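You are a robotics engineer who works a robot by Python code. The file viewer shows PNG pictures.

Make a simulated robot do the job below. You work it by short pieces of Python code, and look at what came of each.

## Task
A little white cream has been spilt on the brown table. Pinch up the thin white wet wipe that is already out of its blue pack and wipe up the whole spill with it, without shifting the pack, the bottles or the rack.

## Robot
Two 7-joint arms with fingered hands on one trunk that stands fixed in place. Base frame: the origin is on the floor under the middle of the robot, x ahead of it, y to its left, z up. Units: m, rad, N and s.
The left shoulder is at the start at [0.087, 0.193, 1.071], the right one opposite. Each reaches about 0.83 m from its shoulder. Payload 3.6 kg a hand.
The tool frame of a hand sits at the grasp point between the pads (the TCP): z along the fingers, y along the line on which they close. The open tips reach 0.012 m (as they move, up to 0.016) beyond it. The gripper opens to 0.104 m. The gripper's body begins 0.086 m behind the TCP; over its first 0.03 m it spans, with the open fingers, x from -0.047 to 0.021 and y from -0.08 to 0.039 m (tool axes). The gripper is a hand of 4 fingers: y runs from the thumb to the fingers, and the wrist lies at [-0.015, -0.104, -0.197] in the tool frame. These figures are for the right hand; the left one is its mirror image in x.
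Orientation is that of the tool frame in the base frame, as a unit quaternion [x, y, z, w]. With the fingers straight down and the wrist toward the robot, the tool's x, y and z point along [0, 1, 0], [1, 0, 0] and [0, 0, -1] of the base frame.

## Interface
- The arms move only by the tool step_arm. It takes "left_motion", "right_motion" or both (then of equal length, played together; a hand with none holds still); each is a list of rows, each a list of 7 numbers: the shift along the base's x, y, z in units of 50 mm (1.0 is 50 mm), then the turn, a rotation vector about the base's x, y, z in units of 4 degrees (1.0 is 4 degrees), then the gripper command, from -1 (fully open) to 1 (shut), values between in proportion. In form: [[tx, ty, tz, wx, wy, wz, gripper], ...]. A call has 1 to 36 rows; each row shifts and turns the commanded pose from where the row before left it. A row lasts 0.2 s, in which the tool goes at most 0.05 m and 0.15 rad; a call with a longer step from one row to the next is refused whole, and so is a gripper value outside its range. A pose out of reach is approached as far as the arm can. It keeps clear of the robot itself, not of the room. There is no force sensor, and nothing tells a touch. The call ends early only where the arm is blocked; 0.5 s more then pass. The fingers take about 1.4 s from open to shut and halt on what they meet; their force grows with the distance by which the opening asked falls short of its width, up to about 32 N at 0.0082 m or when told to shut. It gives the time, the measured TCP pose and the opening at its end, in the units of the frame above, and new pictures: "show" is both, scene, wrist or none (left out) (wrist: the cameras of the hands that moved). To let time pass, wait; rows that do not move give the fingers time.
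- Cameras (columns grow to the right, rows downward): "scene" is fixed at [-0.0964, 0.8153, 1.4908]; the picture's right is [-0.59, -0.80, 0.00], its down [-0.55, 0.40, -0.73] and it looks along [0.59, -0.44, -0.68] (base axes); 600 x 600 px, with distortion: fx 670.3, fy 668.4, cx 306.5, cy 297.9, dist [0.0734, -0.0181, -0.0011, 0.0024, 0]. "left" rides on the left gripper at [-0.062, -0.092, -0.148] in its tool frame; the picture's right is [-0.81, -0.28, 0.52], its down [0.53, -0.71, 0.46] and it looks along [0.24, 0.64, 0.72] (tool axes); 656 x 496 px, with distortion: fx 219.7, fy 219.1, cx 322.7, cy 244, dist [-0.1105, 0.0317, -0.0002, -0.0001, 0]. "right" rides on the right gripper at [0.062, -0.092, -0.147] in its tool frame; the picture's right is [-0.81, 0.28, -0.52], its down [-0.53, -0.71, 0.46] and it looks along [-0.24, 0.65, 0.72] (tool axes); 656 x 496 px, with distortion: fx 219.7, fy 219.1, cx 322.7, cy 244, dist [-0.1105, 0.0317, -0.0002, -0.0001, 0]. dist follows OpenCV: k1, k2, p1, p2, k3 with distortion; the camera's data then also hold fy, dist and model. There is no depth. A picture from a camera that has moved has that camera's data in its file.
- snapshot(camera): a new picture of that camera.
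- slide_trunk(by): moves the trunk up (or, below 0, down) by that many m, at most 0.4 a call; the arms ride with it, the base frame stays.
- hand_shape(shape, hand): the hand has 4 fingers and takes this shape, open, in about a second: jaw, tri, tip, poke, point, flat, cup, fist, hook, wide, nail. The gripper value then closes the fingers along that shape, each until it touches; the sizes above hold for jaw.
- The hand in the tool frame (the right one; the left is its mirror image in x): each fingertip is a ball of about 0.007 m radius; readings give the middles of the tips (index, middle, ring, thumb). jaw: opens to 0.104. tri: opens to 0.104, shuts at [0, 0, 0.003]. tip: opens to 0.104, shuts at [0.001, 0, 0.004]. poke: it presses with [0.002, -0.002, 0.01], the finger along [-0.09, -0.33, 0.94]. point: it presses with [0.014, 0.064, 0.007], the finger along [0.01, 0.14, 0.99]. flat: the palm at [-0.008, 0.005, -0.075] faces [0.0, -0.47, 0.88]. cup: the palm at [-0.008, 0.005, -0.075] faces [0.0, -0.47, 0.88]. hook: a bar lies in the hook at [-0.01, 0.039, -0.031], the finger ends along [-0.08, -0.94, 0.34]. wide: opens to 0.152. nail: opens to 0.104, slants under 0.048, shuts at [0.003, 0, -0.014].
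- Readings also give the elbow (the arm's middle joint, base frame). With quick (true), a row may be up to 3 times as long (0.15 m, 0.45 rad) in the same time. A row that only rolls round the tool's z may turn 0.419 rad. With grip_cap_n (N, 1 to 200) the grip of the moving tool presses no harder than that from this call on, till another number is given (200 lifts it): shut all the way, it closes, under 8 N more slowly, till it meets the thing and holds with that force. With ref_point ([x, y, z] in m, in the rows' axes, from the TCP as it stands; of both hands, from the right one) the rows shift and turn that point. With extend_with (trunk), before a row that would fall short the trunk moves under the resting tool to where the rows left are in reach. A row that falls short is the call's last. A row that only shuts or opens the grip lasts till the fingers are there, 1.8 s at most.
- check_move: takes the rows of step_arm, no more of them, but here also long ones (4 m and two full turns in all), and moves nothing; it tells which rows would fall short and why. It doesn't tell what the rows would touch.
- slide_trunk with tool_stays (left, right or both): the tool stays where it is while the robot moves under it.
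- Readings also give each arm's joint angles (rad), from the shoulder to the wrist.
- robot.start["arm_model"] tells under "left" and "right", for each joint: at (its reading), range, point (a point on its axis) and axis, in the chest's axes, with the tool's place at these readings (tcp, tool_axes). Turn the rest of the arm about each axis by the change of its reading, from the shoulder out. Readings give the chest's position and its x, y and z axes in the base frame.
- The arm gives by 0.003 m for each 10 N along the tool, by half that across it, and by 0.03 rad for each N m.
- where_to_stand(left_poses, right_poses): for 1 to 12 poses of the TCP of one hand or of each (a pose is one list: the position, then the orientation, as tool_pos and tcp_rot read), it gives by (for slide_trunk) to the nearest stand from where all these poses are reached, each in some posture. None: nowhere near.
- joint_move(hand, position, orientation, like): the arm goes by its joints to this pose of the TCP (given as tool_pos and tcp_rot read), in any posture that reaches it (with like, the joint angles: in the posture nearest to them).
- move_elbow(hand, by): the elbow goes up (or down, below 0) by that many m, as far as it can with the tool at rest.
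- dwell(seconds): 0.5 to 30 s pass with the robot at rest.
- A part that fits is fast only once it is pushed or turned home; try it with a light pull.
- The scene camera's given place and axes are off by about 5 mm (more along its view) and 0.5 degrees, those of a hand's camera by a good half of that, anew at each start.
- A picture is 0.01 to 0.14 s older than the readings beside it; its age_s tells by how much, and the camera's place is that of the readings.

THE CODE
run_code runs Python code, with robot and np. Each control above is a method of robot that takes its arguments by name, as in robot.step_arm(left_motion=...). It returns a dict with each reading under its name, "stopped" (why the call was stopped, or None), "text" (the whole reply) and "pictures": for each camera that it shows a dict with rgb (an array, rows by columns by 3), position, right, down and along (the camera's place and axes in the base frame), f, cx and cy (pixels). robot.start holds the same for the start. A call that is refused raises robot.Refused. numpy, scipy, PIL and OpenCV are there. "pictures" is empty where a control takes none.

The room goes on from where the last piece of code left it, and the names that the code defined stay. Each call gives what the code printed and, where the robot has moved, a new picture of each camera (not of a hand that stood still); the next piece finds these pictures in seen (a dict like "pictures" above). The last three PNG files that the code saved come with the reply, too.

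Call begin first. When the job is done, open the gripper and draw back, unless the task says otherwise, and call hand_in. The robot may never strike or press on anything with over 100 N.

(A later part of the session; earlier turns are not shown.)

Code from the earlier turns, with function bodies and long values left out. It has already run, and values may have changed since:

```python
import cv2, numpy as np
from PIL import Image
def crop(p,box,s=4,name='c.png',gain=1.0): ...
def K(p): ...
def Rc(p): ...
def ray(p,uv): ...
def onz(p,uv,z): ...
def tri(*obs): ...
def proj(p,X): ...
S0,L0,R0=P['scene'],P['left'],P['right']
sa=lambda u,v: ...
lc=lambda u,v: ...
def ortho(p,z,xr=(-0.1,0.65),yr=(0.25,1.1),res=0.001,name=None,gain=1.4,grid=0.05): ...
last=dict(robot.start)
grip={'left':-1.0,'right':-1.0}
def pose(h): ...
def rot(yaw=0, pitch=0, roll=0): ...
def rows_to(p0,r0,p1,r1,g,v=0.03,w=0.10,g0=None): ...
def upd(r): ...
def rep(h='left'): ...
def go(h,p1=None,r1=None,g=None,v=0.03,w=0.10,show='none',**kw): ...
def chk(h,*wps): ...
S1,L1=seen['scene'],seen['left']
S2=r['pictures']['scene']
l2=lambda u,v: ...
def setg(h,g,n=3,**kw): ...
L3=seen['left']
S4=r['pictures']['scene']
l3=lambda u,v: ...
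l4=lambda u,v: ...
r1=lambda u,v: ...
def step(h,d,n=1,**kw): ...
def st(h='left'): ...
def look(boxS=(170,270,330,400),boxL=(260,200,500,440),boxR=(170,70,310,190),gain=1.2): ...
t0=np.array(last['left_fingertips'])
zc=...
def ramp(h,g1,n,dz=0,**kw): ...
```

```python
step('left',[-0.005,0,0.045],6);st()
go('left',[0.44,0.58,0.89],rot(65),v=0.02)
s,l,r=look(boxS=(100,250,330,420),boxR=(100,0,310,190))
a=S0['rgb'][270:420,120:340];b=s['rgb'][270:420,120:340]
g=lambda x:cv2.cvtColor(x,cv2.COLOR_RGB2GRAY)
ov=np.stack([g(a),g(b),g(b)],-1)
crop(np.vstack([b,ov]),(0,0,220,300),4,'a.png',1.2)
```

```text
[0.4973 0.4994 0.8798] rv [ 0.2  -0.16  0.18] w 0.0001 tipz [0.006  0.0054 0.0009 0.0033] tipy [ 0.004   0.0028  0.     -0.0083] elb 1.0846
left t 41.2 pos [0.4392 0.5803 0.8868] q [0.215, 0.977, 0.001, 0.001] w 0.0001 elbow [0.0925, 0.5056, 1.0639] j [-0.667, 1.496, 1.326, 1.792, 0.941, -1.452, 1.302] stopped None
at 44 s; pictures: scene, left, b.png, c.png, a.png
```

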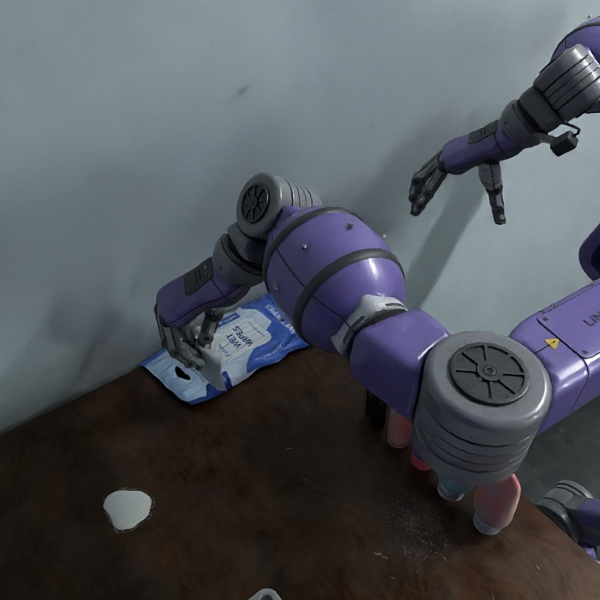

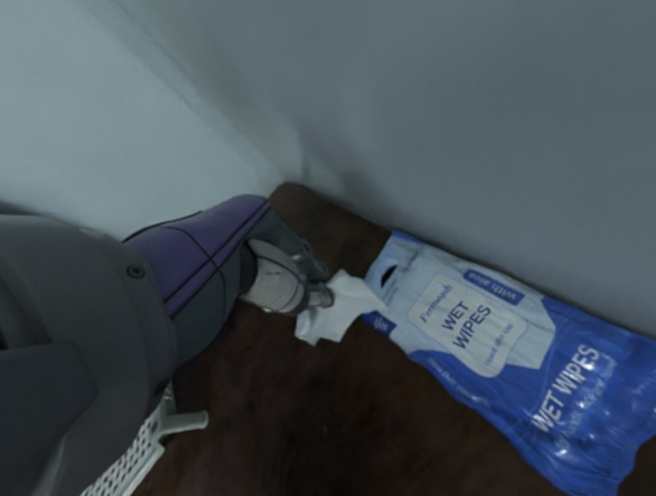

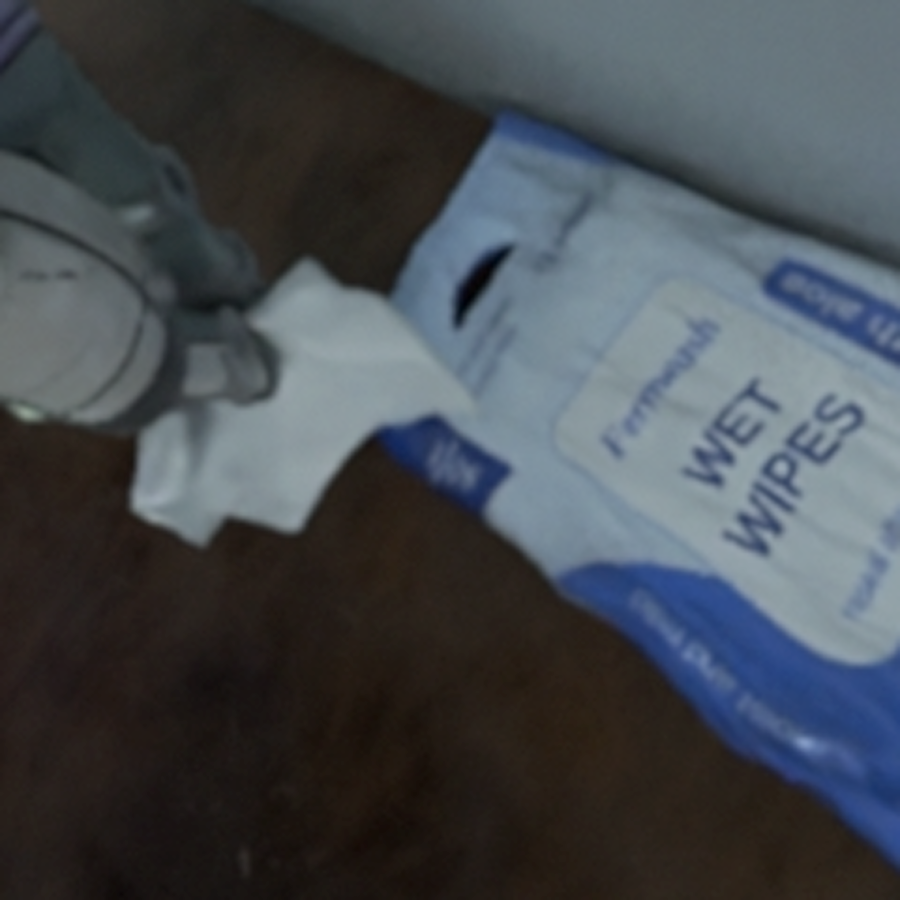

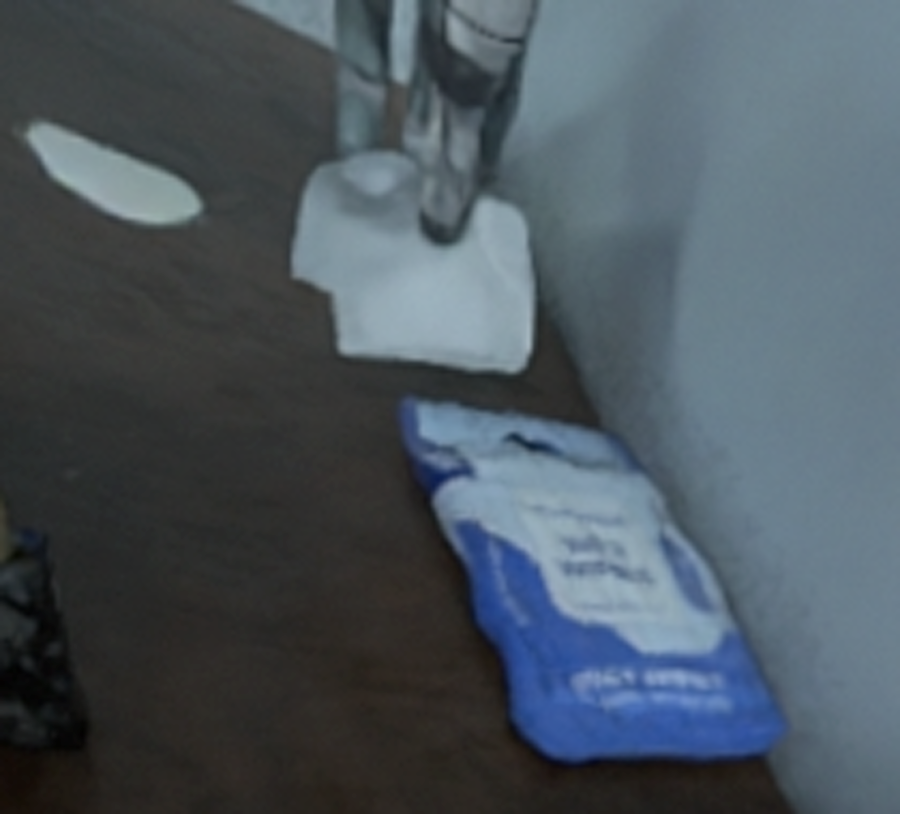

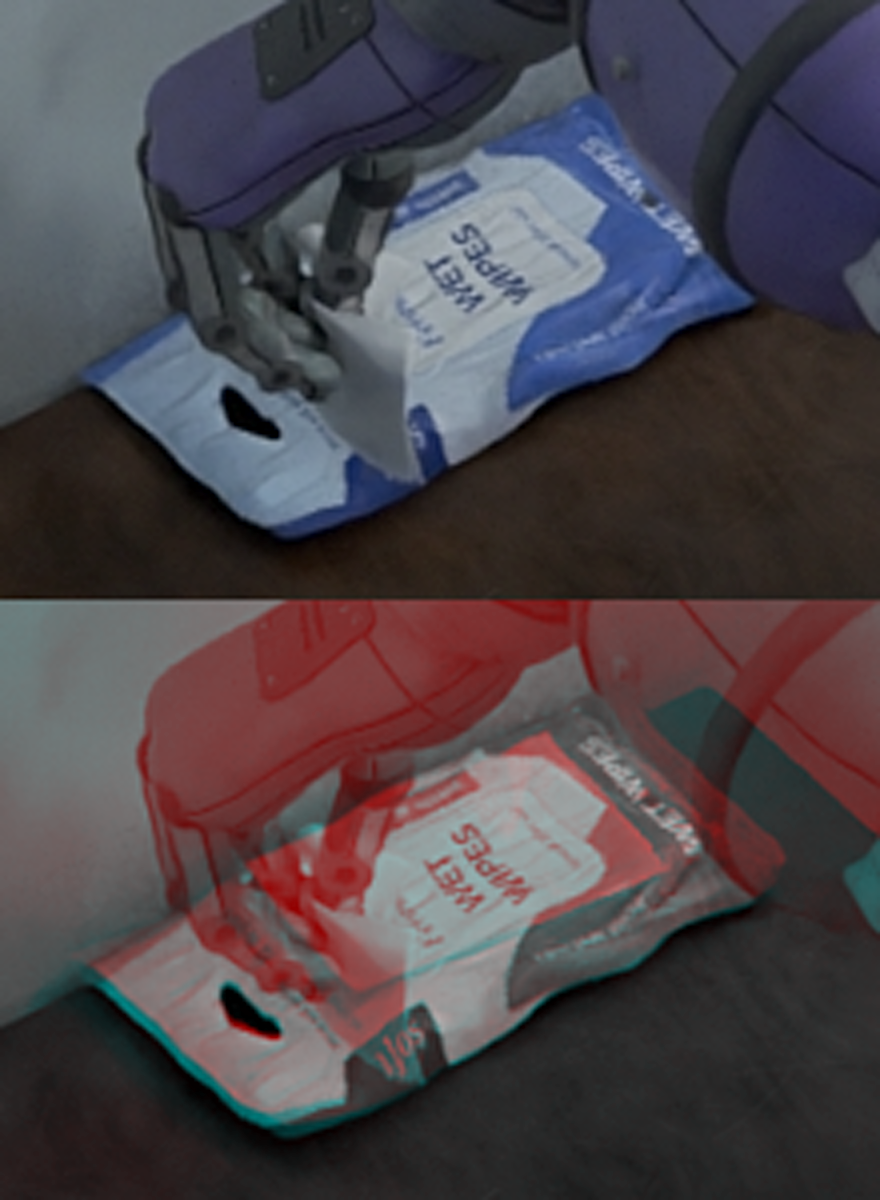

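```python
chk('left',([0.36,0.67,0.85],rot(65)),([0.36,0.67,0.785],rot(65)),([0.36,0.80,0.785],rot(65)),([0.41,0.80,0.785],rot(65)))
go('left',[0.345,0.67,0.85],rot(65),v=0.02)
s,l,r=look(boxS=(70,380,270,580),boxR=(70,0,230,130))
```

```text
every row is in reach
left fingertips at the last pose, as now bent (base frame): [[0.419, 0.8, 0.782], [0.404, 0.806, 0.782], [0.385, 0.811, 0.786], [0.409, 0.793, 0.783]]
left t 49.4 pos [0.3456 0.6695 0.8516] q [0.218, 0.976, -0.002, 0.0] w 0.0001 elbow [0.0143, 0.4971, 1.0413] j [-0.719, 1.225, 1.351, 1.705, 0.955, -1.23, 1.014] stopped None
at 52 s; pictures: scene, left, a.png, b.png, c.png
```

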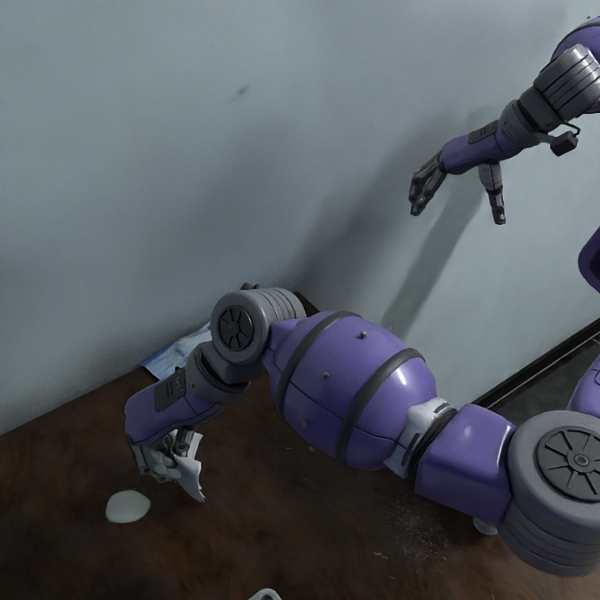

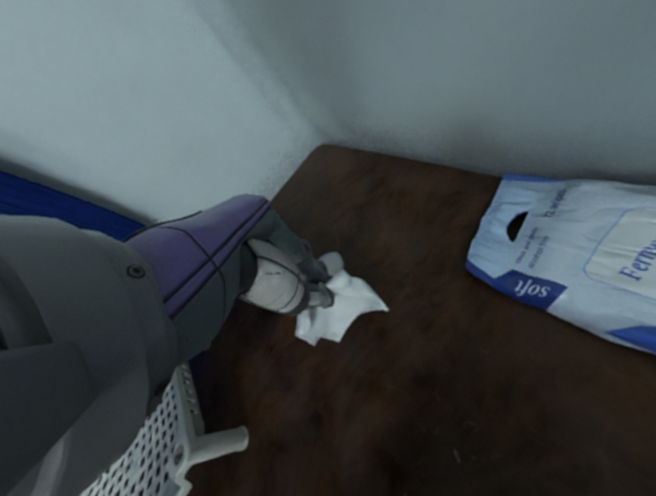

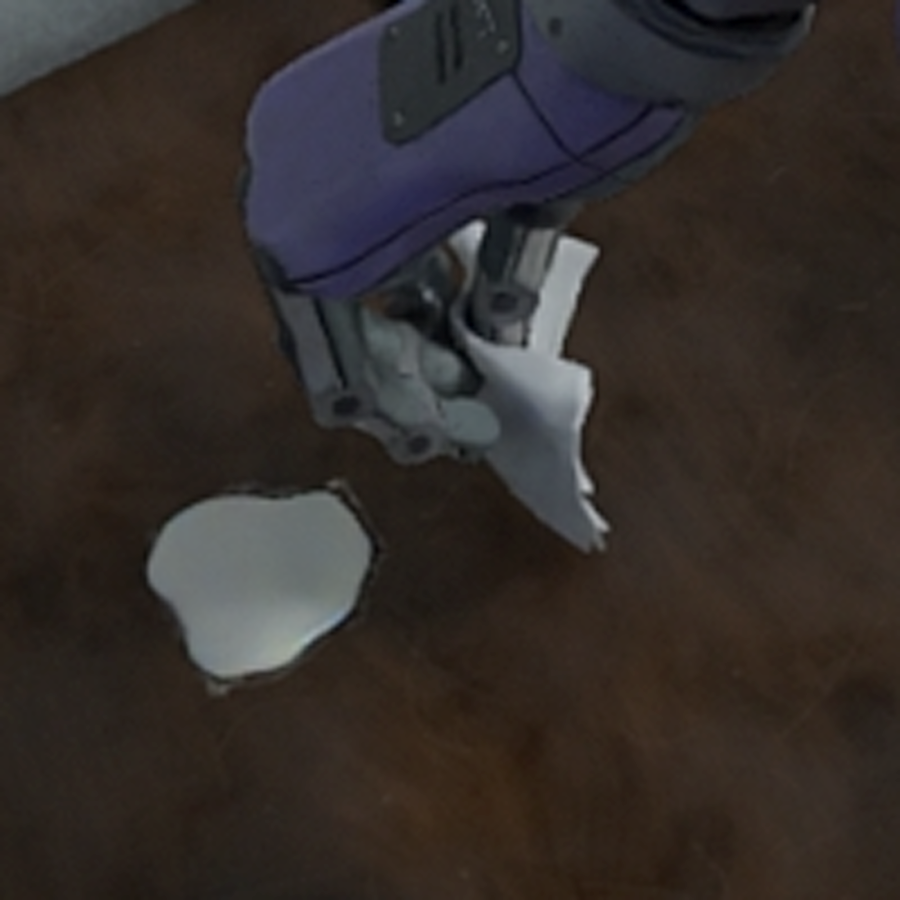

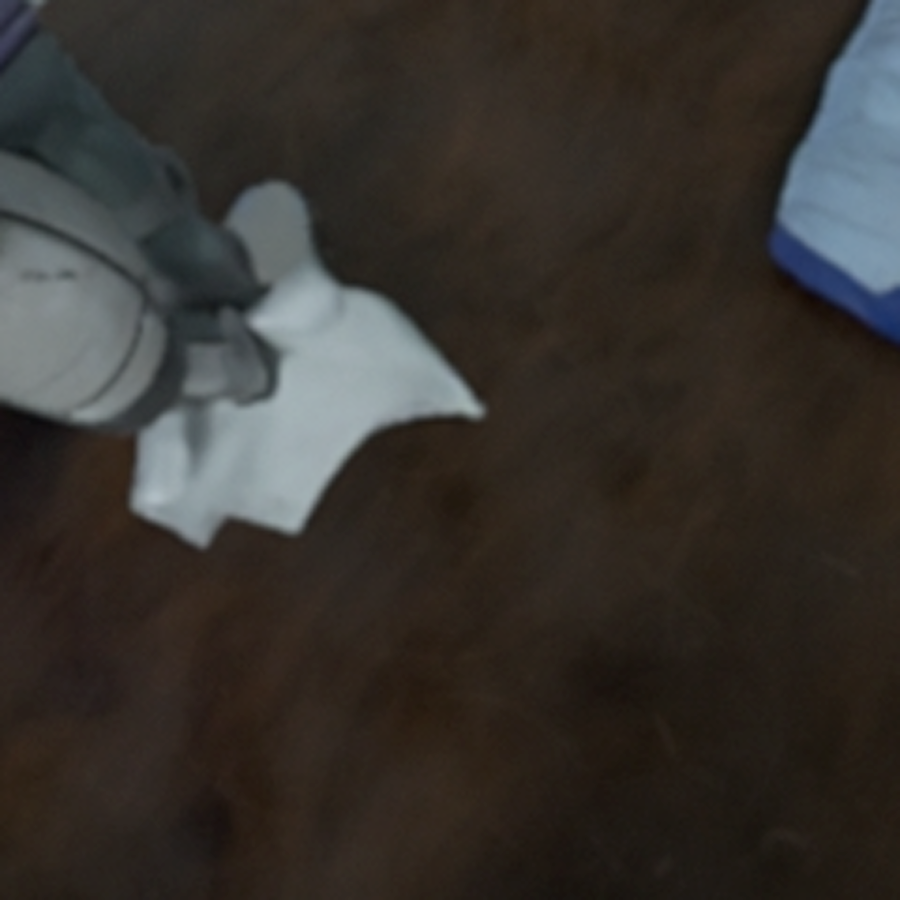

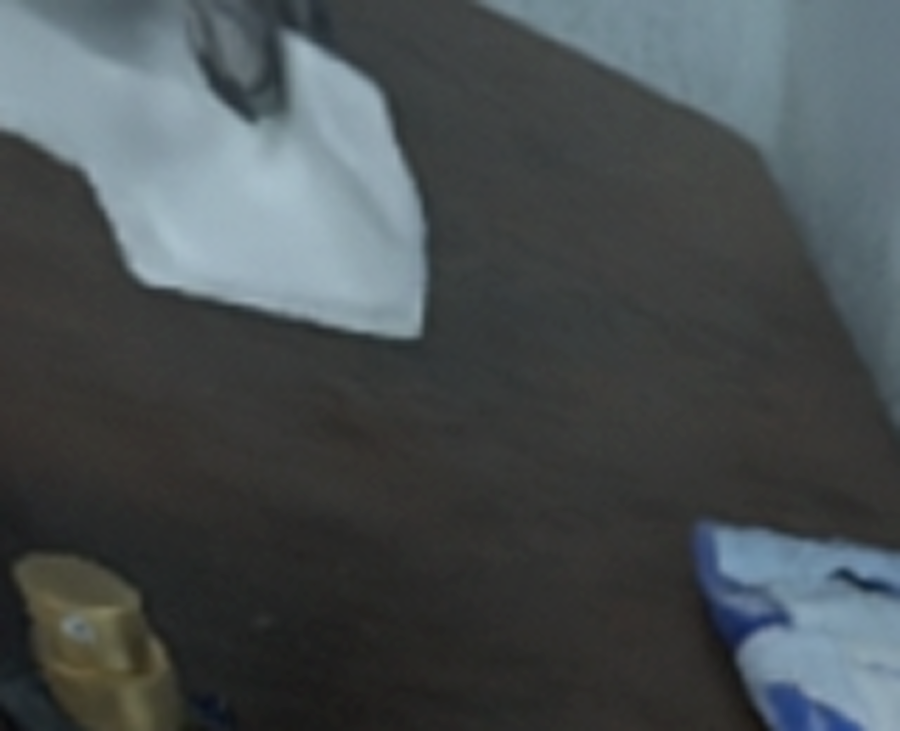

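```python
S5,L5=s,l
ims=[ortho(p,0.773,(0.30,0.42),(0.68,0.80),0.0003,grid=0.02) for p in (S0,S1,S2,S4,S5,L0)]
Image.fromarray(np.vstack([np.hstack(ims[:3]),np.hstack(ims[3:])])).save('a.png')
print('rack foot',onz(L5,(243,437),0.773),onz(L3,(213,387),0.773))
print('rack top corner',tri((L5,(183,452)),(L3,(180,388))),tri((L5,(183,452)),(S0,(268,592))))
crop(L5,(60,330,280,496),4,'b.png',1.3)
crop(L3,(60,330,280,496),4,'c.png',1.3)
```

```text
rack foot [0.14010792 0.68222134 0.773     ] [0.14188149 0.68204679 0.773     ]
rack top corner (array([0.1302, 0.6888, 0.8325]), [0.0036, 0.0036]) (array([0.1513, 0.677 , 0.8513]), [0.0004, 0.0004])
at 52 s; pictures: a.png, b.png, c.png
```

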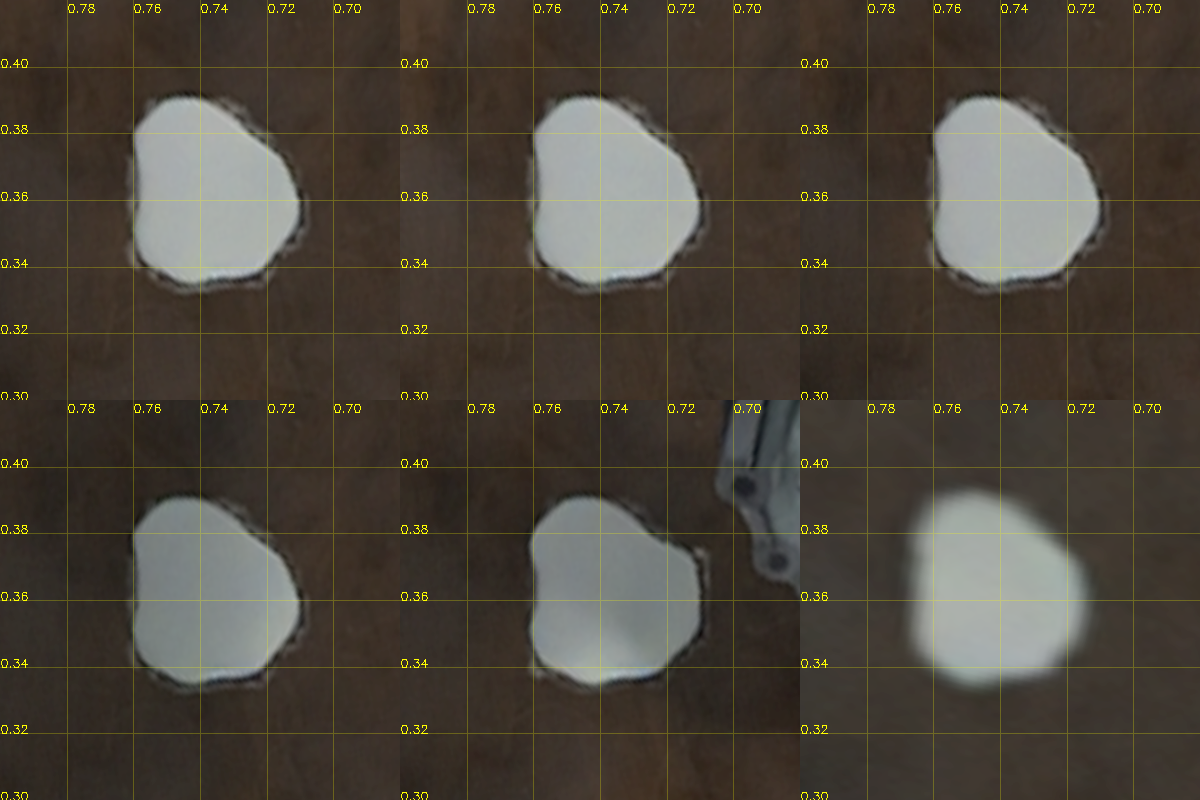

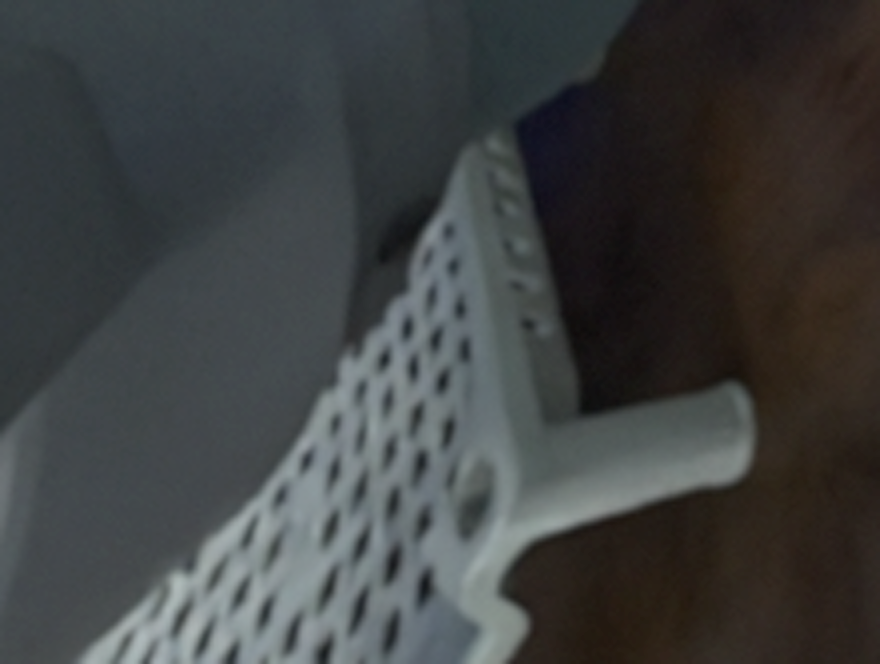

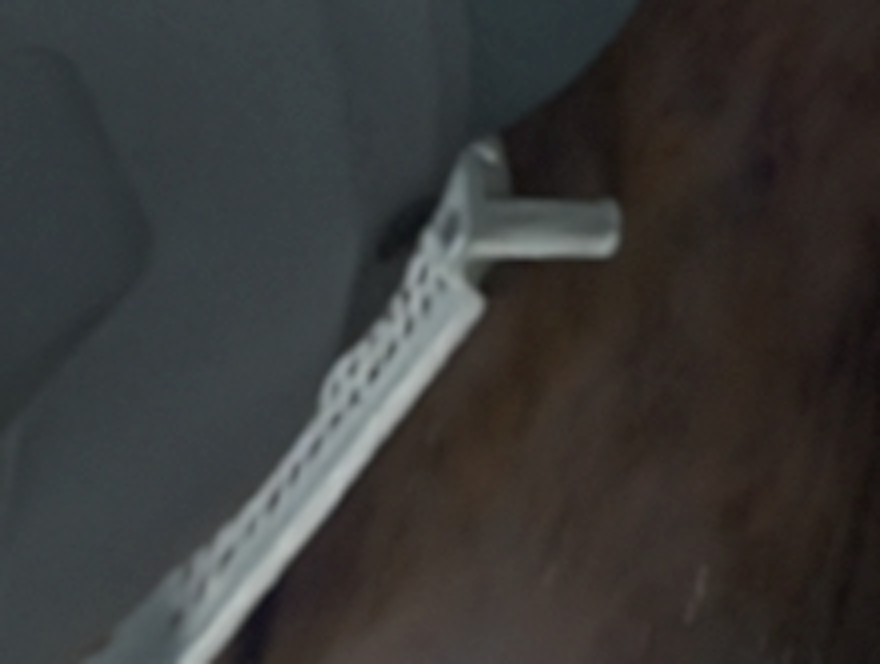

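```python
R5=r
print(tri((L5,(389,310)),(S5,(203,434)),(R5,(145,60))))
print(tri((L5,(340,342)),(R5,(94,50))))
print(tri((L5,(314,346)),(S5,(204,501))))
chk('left',([0.395,0.83,0.84],rot(65)),([0.395,0.83,0.79],rot(65)))
go('left',[0.392,0.825,0.84],rot(65),v=0.02)
s,l,r=look(boxS=(0,380,200,580),boxR=(70,0,230,130))
```

```text
(array([0.3688, 0.6263, 0.8132]), [0.0054, 0.0018, 0.0042])
(array([0.3113, 0.6556, 0.7868]), [0.0039, 0.0039])
(array([0.2929, 0.6675, 0.8083]), [0.0024, 0.0024])
left hand would fall short: row 5 (row 5: the arm is stretched; short by 0.021 m and 0.0 rad; the last pose is in reach with the trunk moved by -0.05 m; with extend_with the robot looks for a place from which the rows are in reach)
left fingertips at the last pose, as now bent (base frame): [[0.403, 0.83, 0.785], [0.388, 0.836, 0.785], [0.369, 0.842, 0.789], [0.393, 0.823, 0.786]]
left t 59.1 pos [0.3925 0.8248 0.8384] q [0.22, 0.976, -0.002, -0.002] w 0.0001 elbow [0.1908, 0.4891, 1.0616] j [-0.895, 1.815, 1.129, 0.408, 1.766, -0.817, 0.251] stopped None
at 62 s; pictures: scene, left, a.png, b.png, c.png
```

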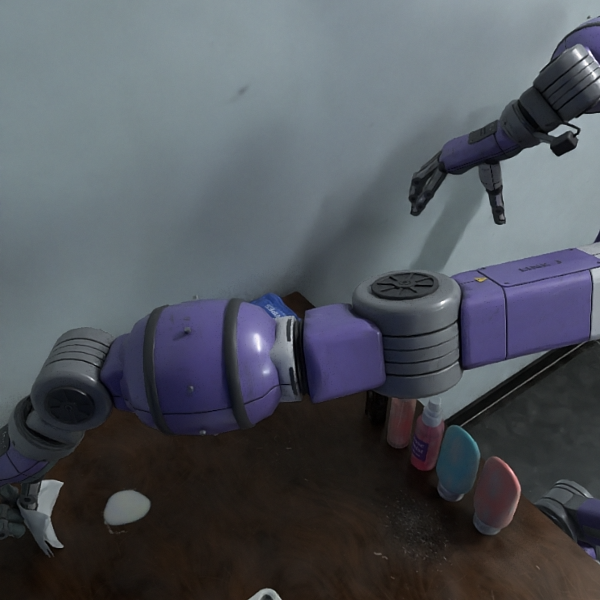

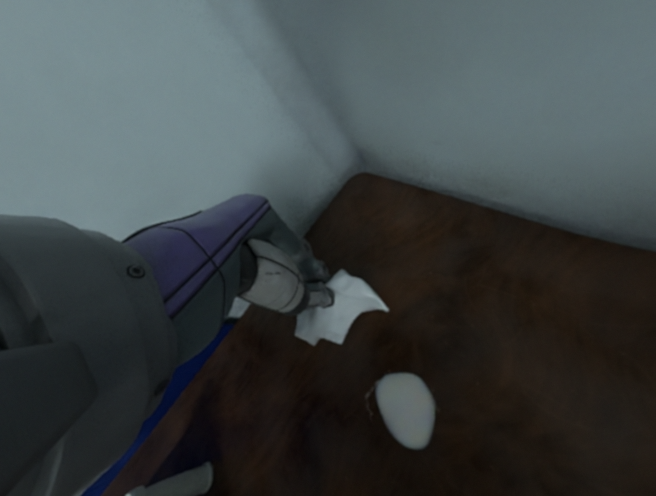

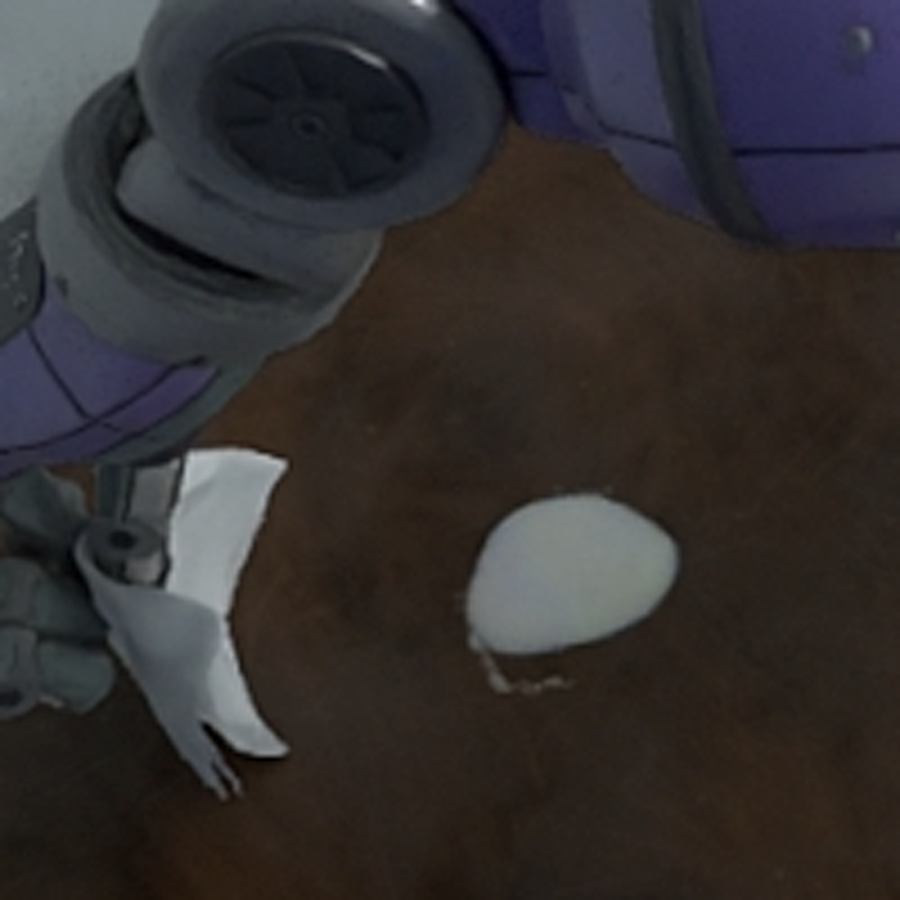

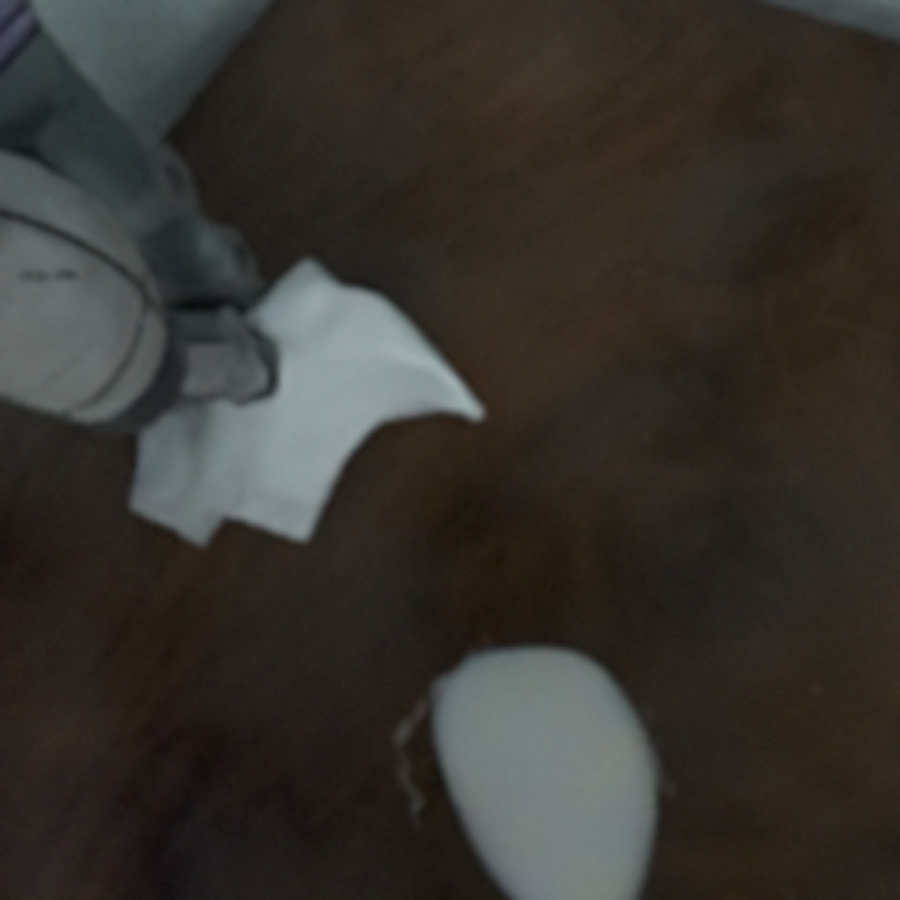

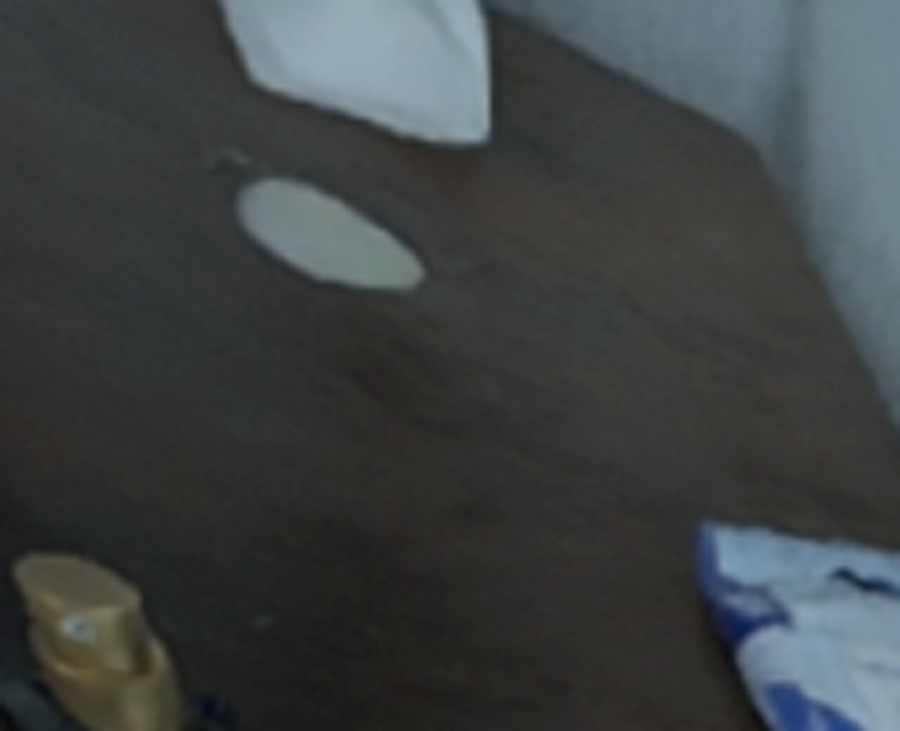

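```python
chk('left',([0.384,0.805,0.815],rot(65)),([0.377,0.788,0.797],rot(65)),([0.372,0.778,0.783],rot(65)))
go('left',[0.384,0.805,0.815],rot(65),v=0.008);st()
go('left',[0.378,0.79,0.80],rot(65),v=0.008);st()
s,l,r=look(boxS=(0,400,200,600),boxR=(70,0,230,130))
```

```text
every row is in reach
left fingertips at the last pose, as now bent (base frame): [[0.38, 0.78, 0.779], [0.365, 0.785, 0.779], [0.346, 0.79, 0.783], [0.37, 0.772, 0.78]]
left t 67.8 pos [0.385  0.8066 0.8163] q [0.213, 0.977, 0.005, 0.001] w 0.0001 elbow [0.1389, 0.502, 1.0635] j [-0.771, 1.649, 1.059, 0.771, 1.47, -0.78, 0.56] stopped None
[0.385  0.8066 0.8163] rv [ 0.53 -0.24  0.4 ] w 0.0001 tipz [0.0042 0.0054 0.0009 0.0042] tipy [ 0.0051  0.0028  0.     -0.0072] elb 1.0635
left t 69.4 pos [0.3782 0.789  0.8009] q [0.218, 0.976, 0.001, -0.002] w 0.0001 elbow [0.1142, 0.5064, 1.0599] j [-0.75, 1.573, 1.054, 0.929, 1.353, -0.785, 0.674] stopped None
[0.3782 0.789  0.8009] rv [ 0.16  0.2  -0.18] w 0.0001 tipz [0.0042 0.0054 0.0009 0.0042] tipy [ 0.0051  0.0028  0.     -0.0072] elb 1.0599
at 69 s; pictures: scene, left, a.png, b.png, c.png
```

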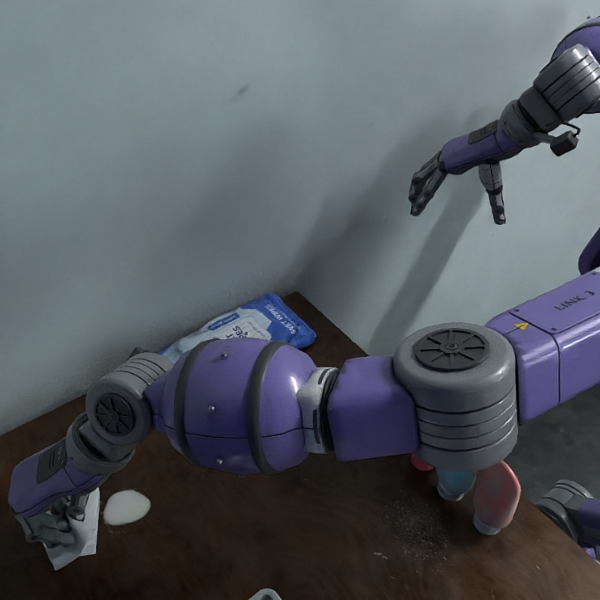

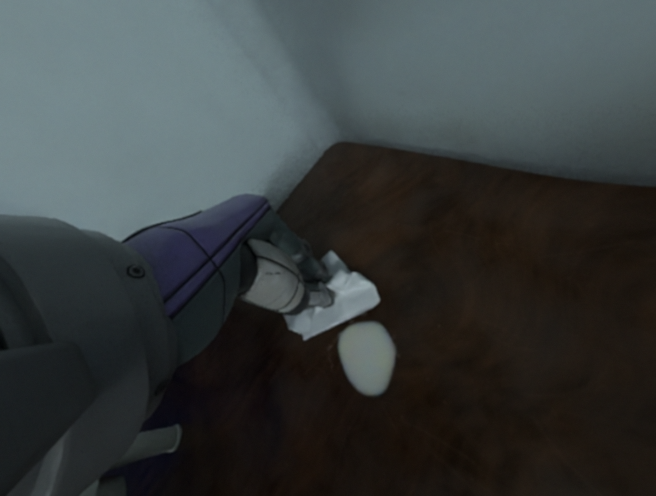

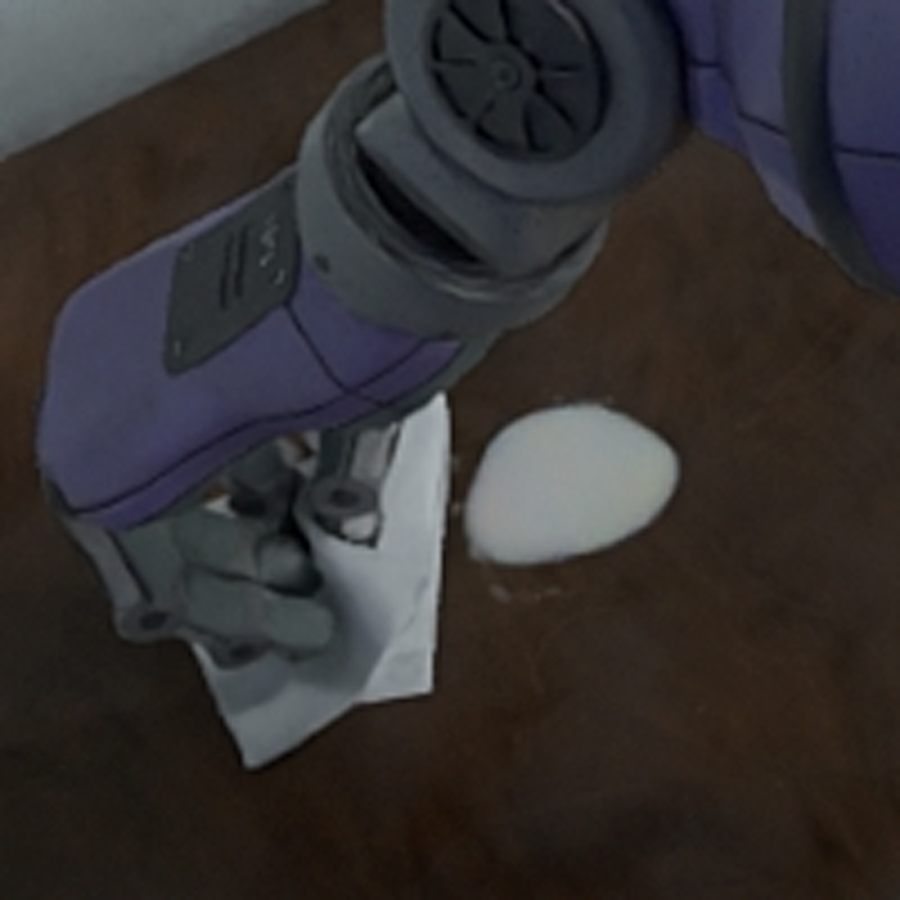

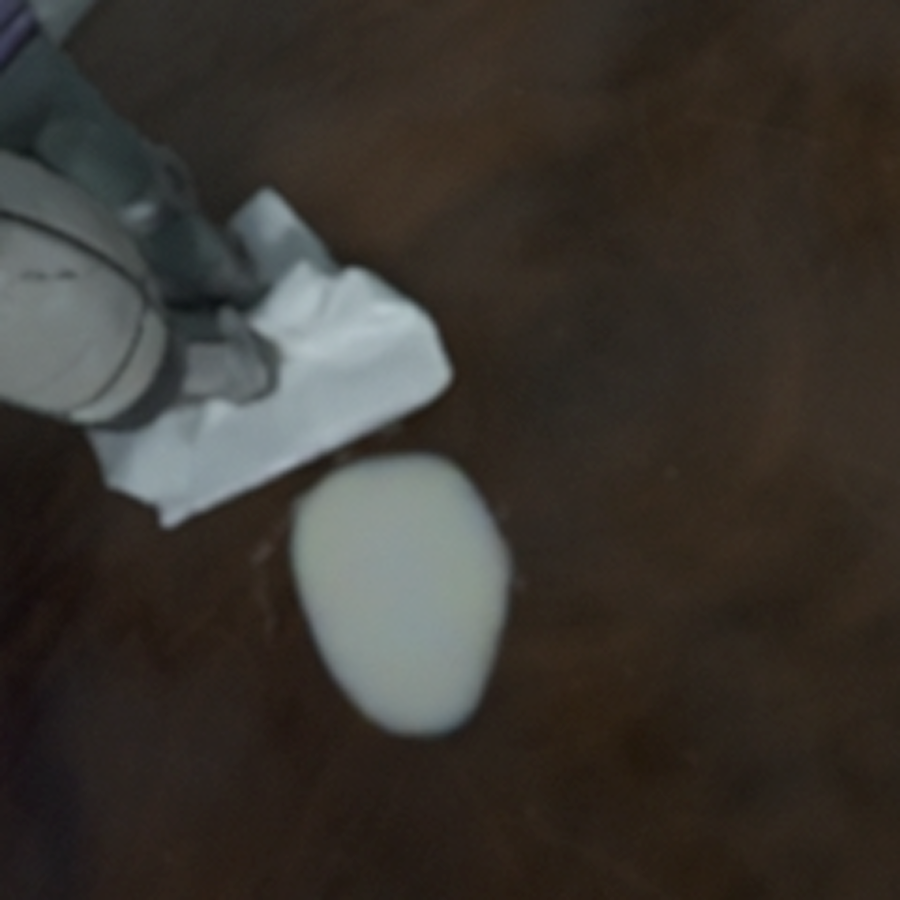

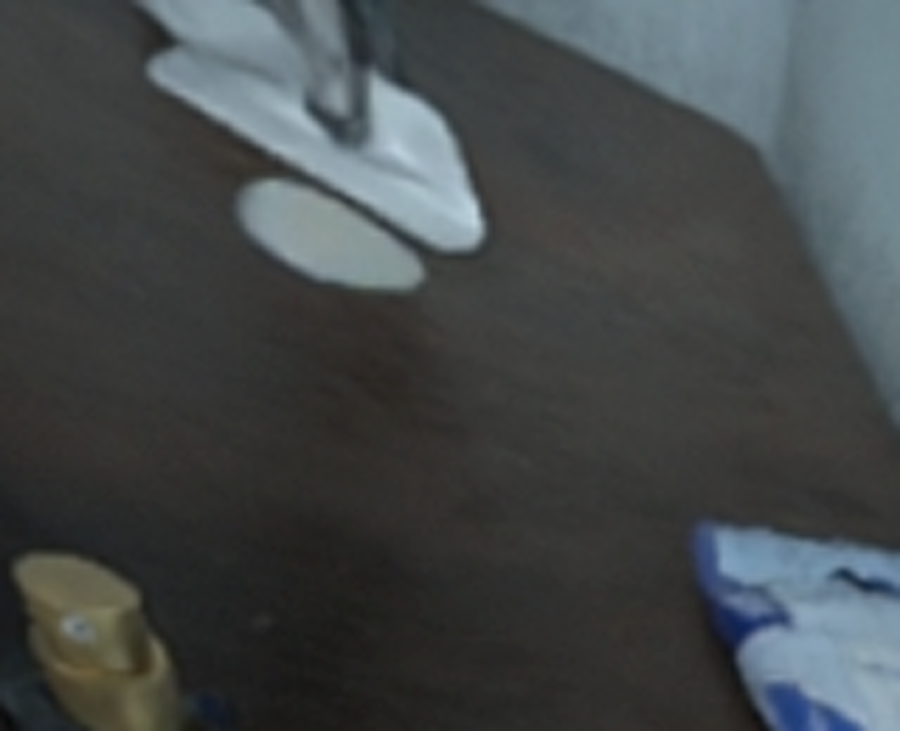

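```python
zc=0.800
for i in range(9):
    step('left',[0,0,-0.002]);zc-=0.002;print(round(zc,4),end=' ');st()
    if last['left_tool_pos'][2]-zc>0.0028:break
s,l,r=look(boxS=(0,400,200,600),boxR=(70,0,230,130))
```

```text
0.798 [0.3767 0.7871 0.7988] rv [-0.06  0.25 -0.07] w 0.0001 tipz [0.0042 0.0054 0.0009 0.0042] tipy [ 0.0051  0.0028  0.     -0.0072] elb 1.0599
0.796 [0.3768 0.7896 0.797 ] rv [-0.09  0.14 -0.29] w 0.0001 tipz [0.0042 0.0054 0.0009 0.0042] tipy [ 0.0051  0.0028  0.     -0.0072] elb 1.0596
0.794 [0.3769 0.79   0.7946] rv [-0.06  0.25 -0.29] w 0.0001 tipz [0.0042 0.0054 0.0009 0.0042] tipy [ 0.0051  0.0028  0.     -0.0072] elb 1.0576
0.792 [0.3764 0.7897 0.7949] rv [ 0.05  0.22 -0.29] w 0.0001 tipz [0.0042 0.0054 0.0009 0.0042] tipy [ 0.0051  0.0028  0.     -0.0072] elb 1.0573
at 73 s; pictures: scene, left, a.png, b.png, c.png
```

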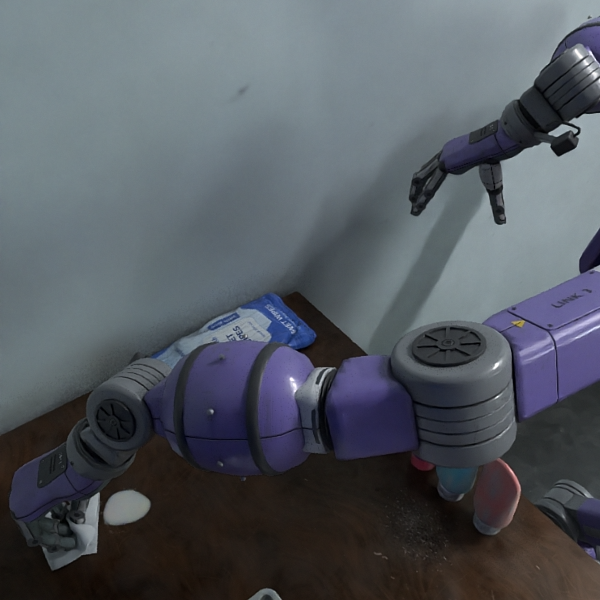

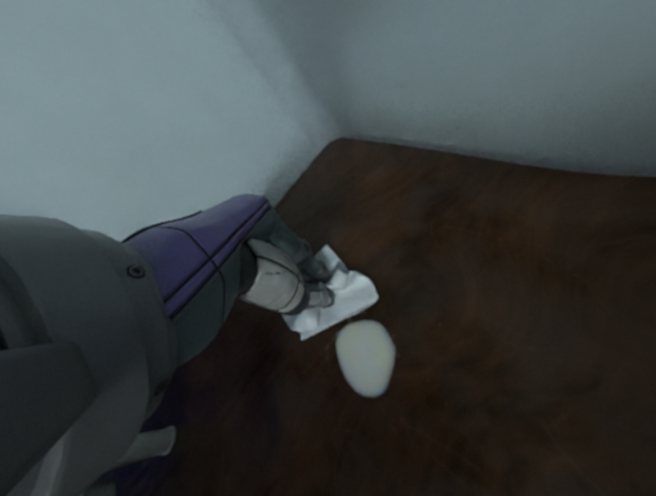

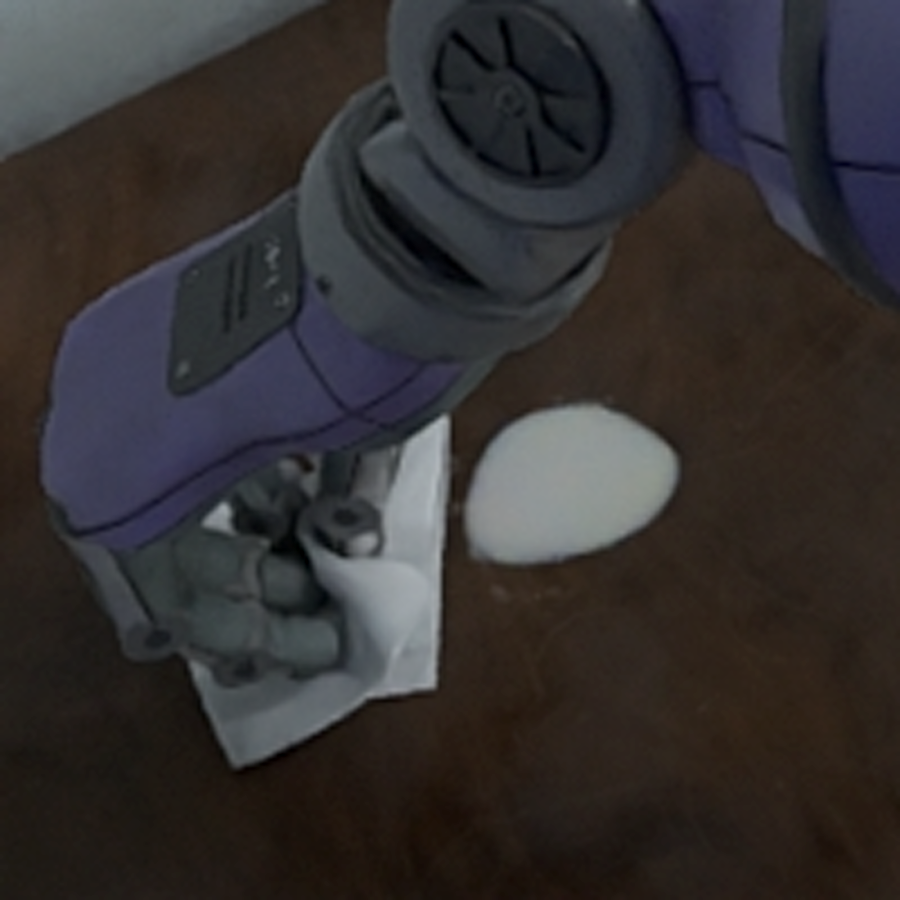

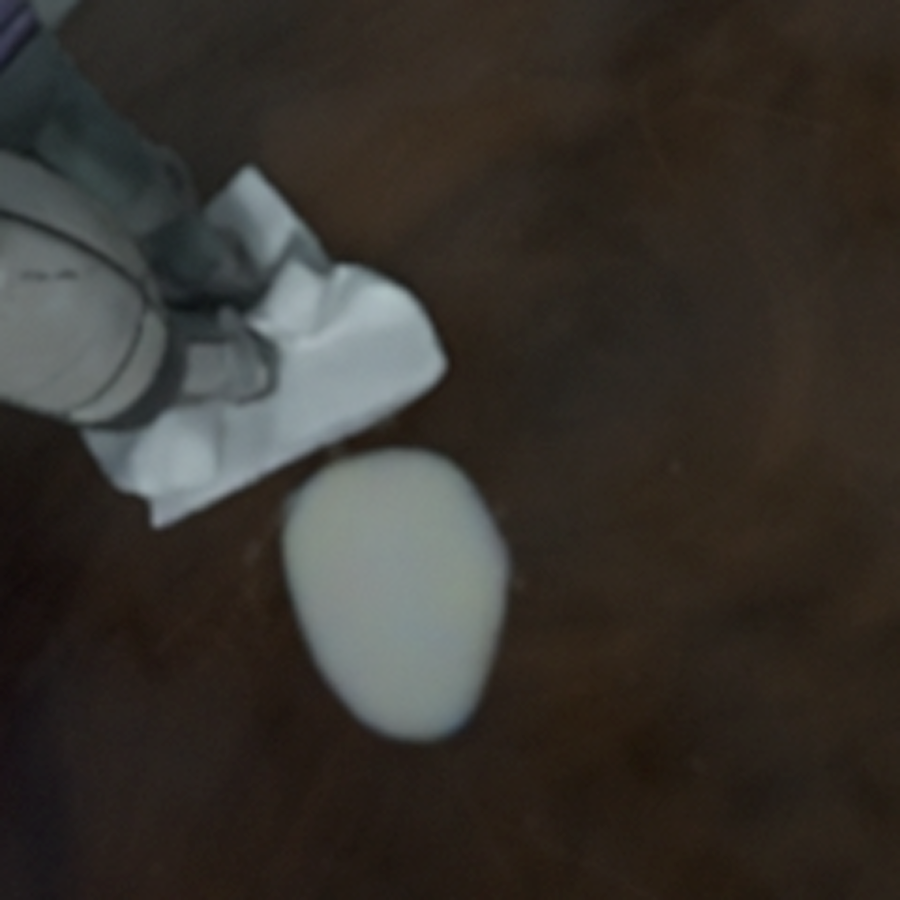

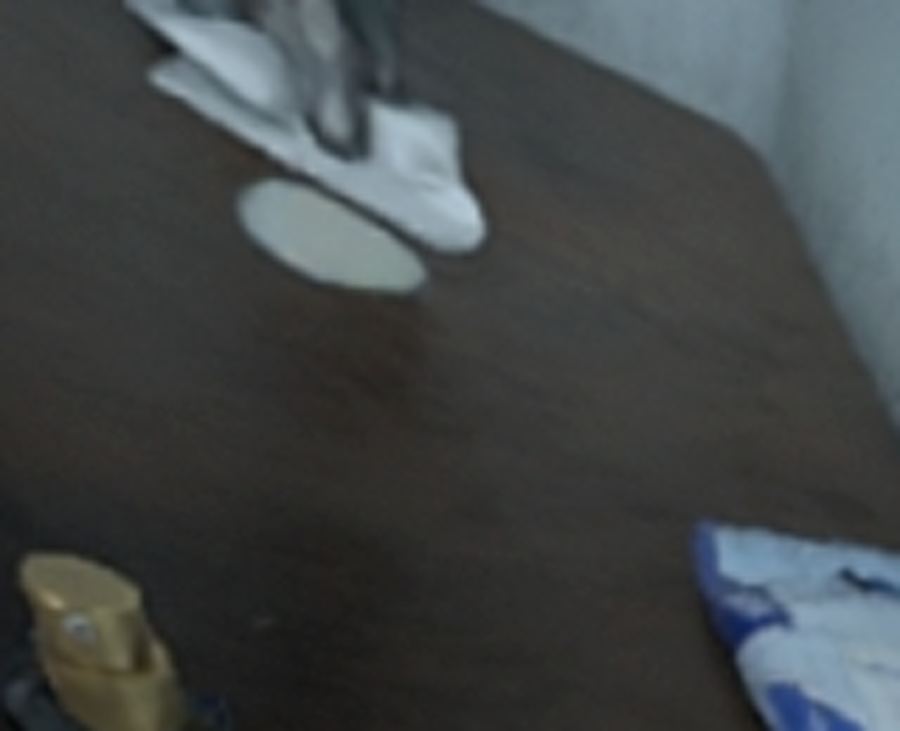

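```python
for i in range(4):
    step('left',[0,0,-0.0015]);zc-=0.0015;print(round(zc,4),end=' ');st()
    if last['left_tool_pos'][2]-zc>0.0038:break
```

```text
0.7905 [0.3765 0.7898 0.7946] rv [ 0.11 -0.02 -0.18] w 0.0001 tipz [0.0042 0.0054 0.0009 0.0042] tipy [ 0.0051  0.0028  0.     -0.0072] elb 1.0573
at 73 s; pictures: scene
```

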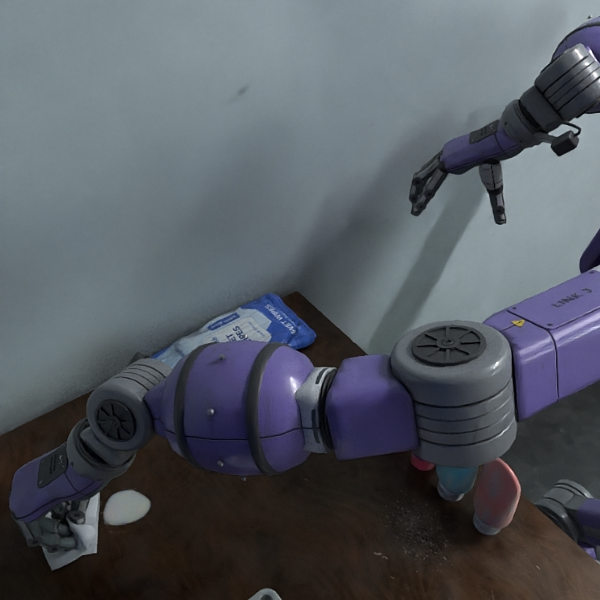

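```python
step('left',[0,0,0.0015]);zc+=0.0015;st()
step('left',[-0.004,-0.025,0],5);st()
step('left',[-0.004,-0.025,0],5);st()
s,l,r=look(boxS=(30,400,230,600),boxR=(70,0,230,130))
```

```text
[0.3765 0.7898 0.7948] rv [ 0.16  0.2  -0.18] w 0.0001 tipz [0.0042 0.0054 0.0009 0.0042] tipy [ 0.0051  0.0028  0.     -0.0072] elb 1.0573
[0.374  0.7653 0.7938] rv [ 0.14  0.09 -0.18] w 0.0001 tipz [0.0042 0.0054 0.0009 0.0042] tipy [ 0.0051  0.0028  0.     -0.0072] elb 1.0566
[0.3683 0.7397 0.7937] rv [ 0.25  0.06 -0.18] w 0.0001 tipz [0.0042 0.0054 0.0009 0.0042] tipy [ 0.0051  0.0028  0.     -0.0072] elb 1.0521
at 77 s; pictures: scene, left, a.png, b.png, c.png
```

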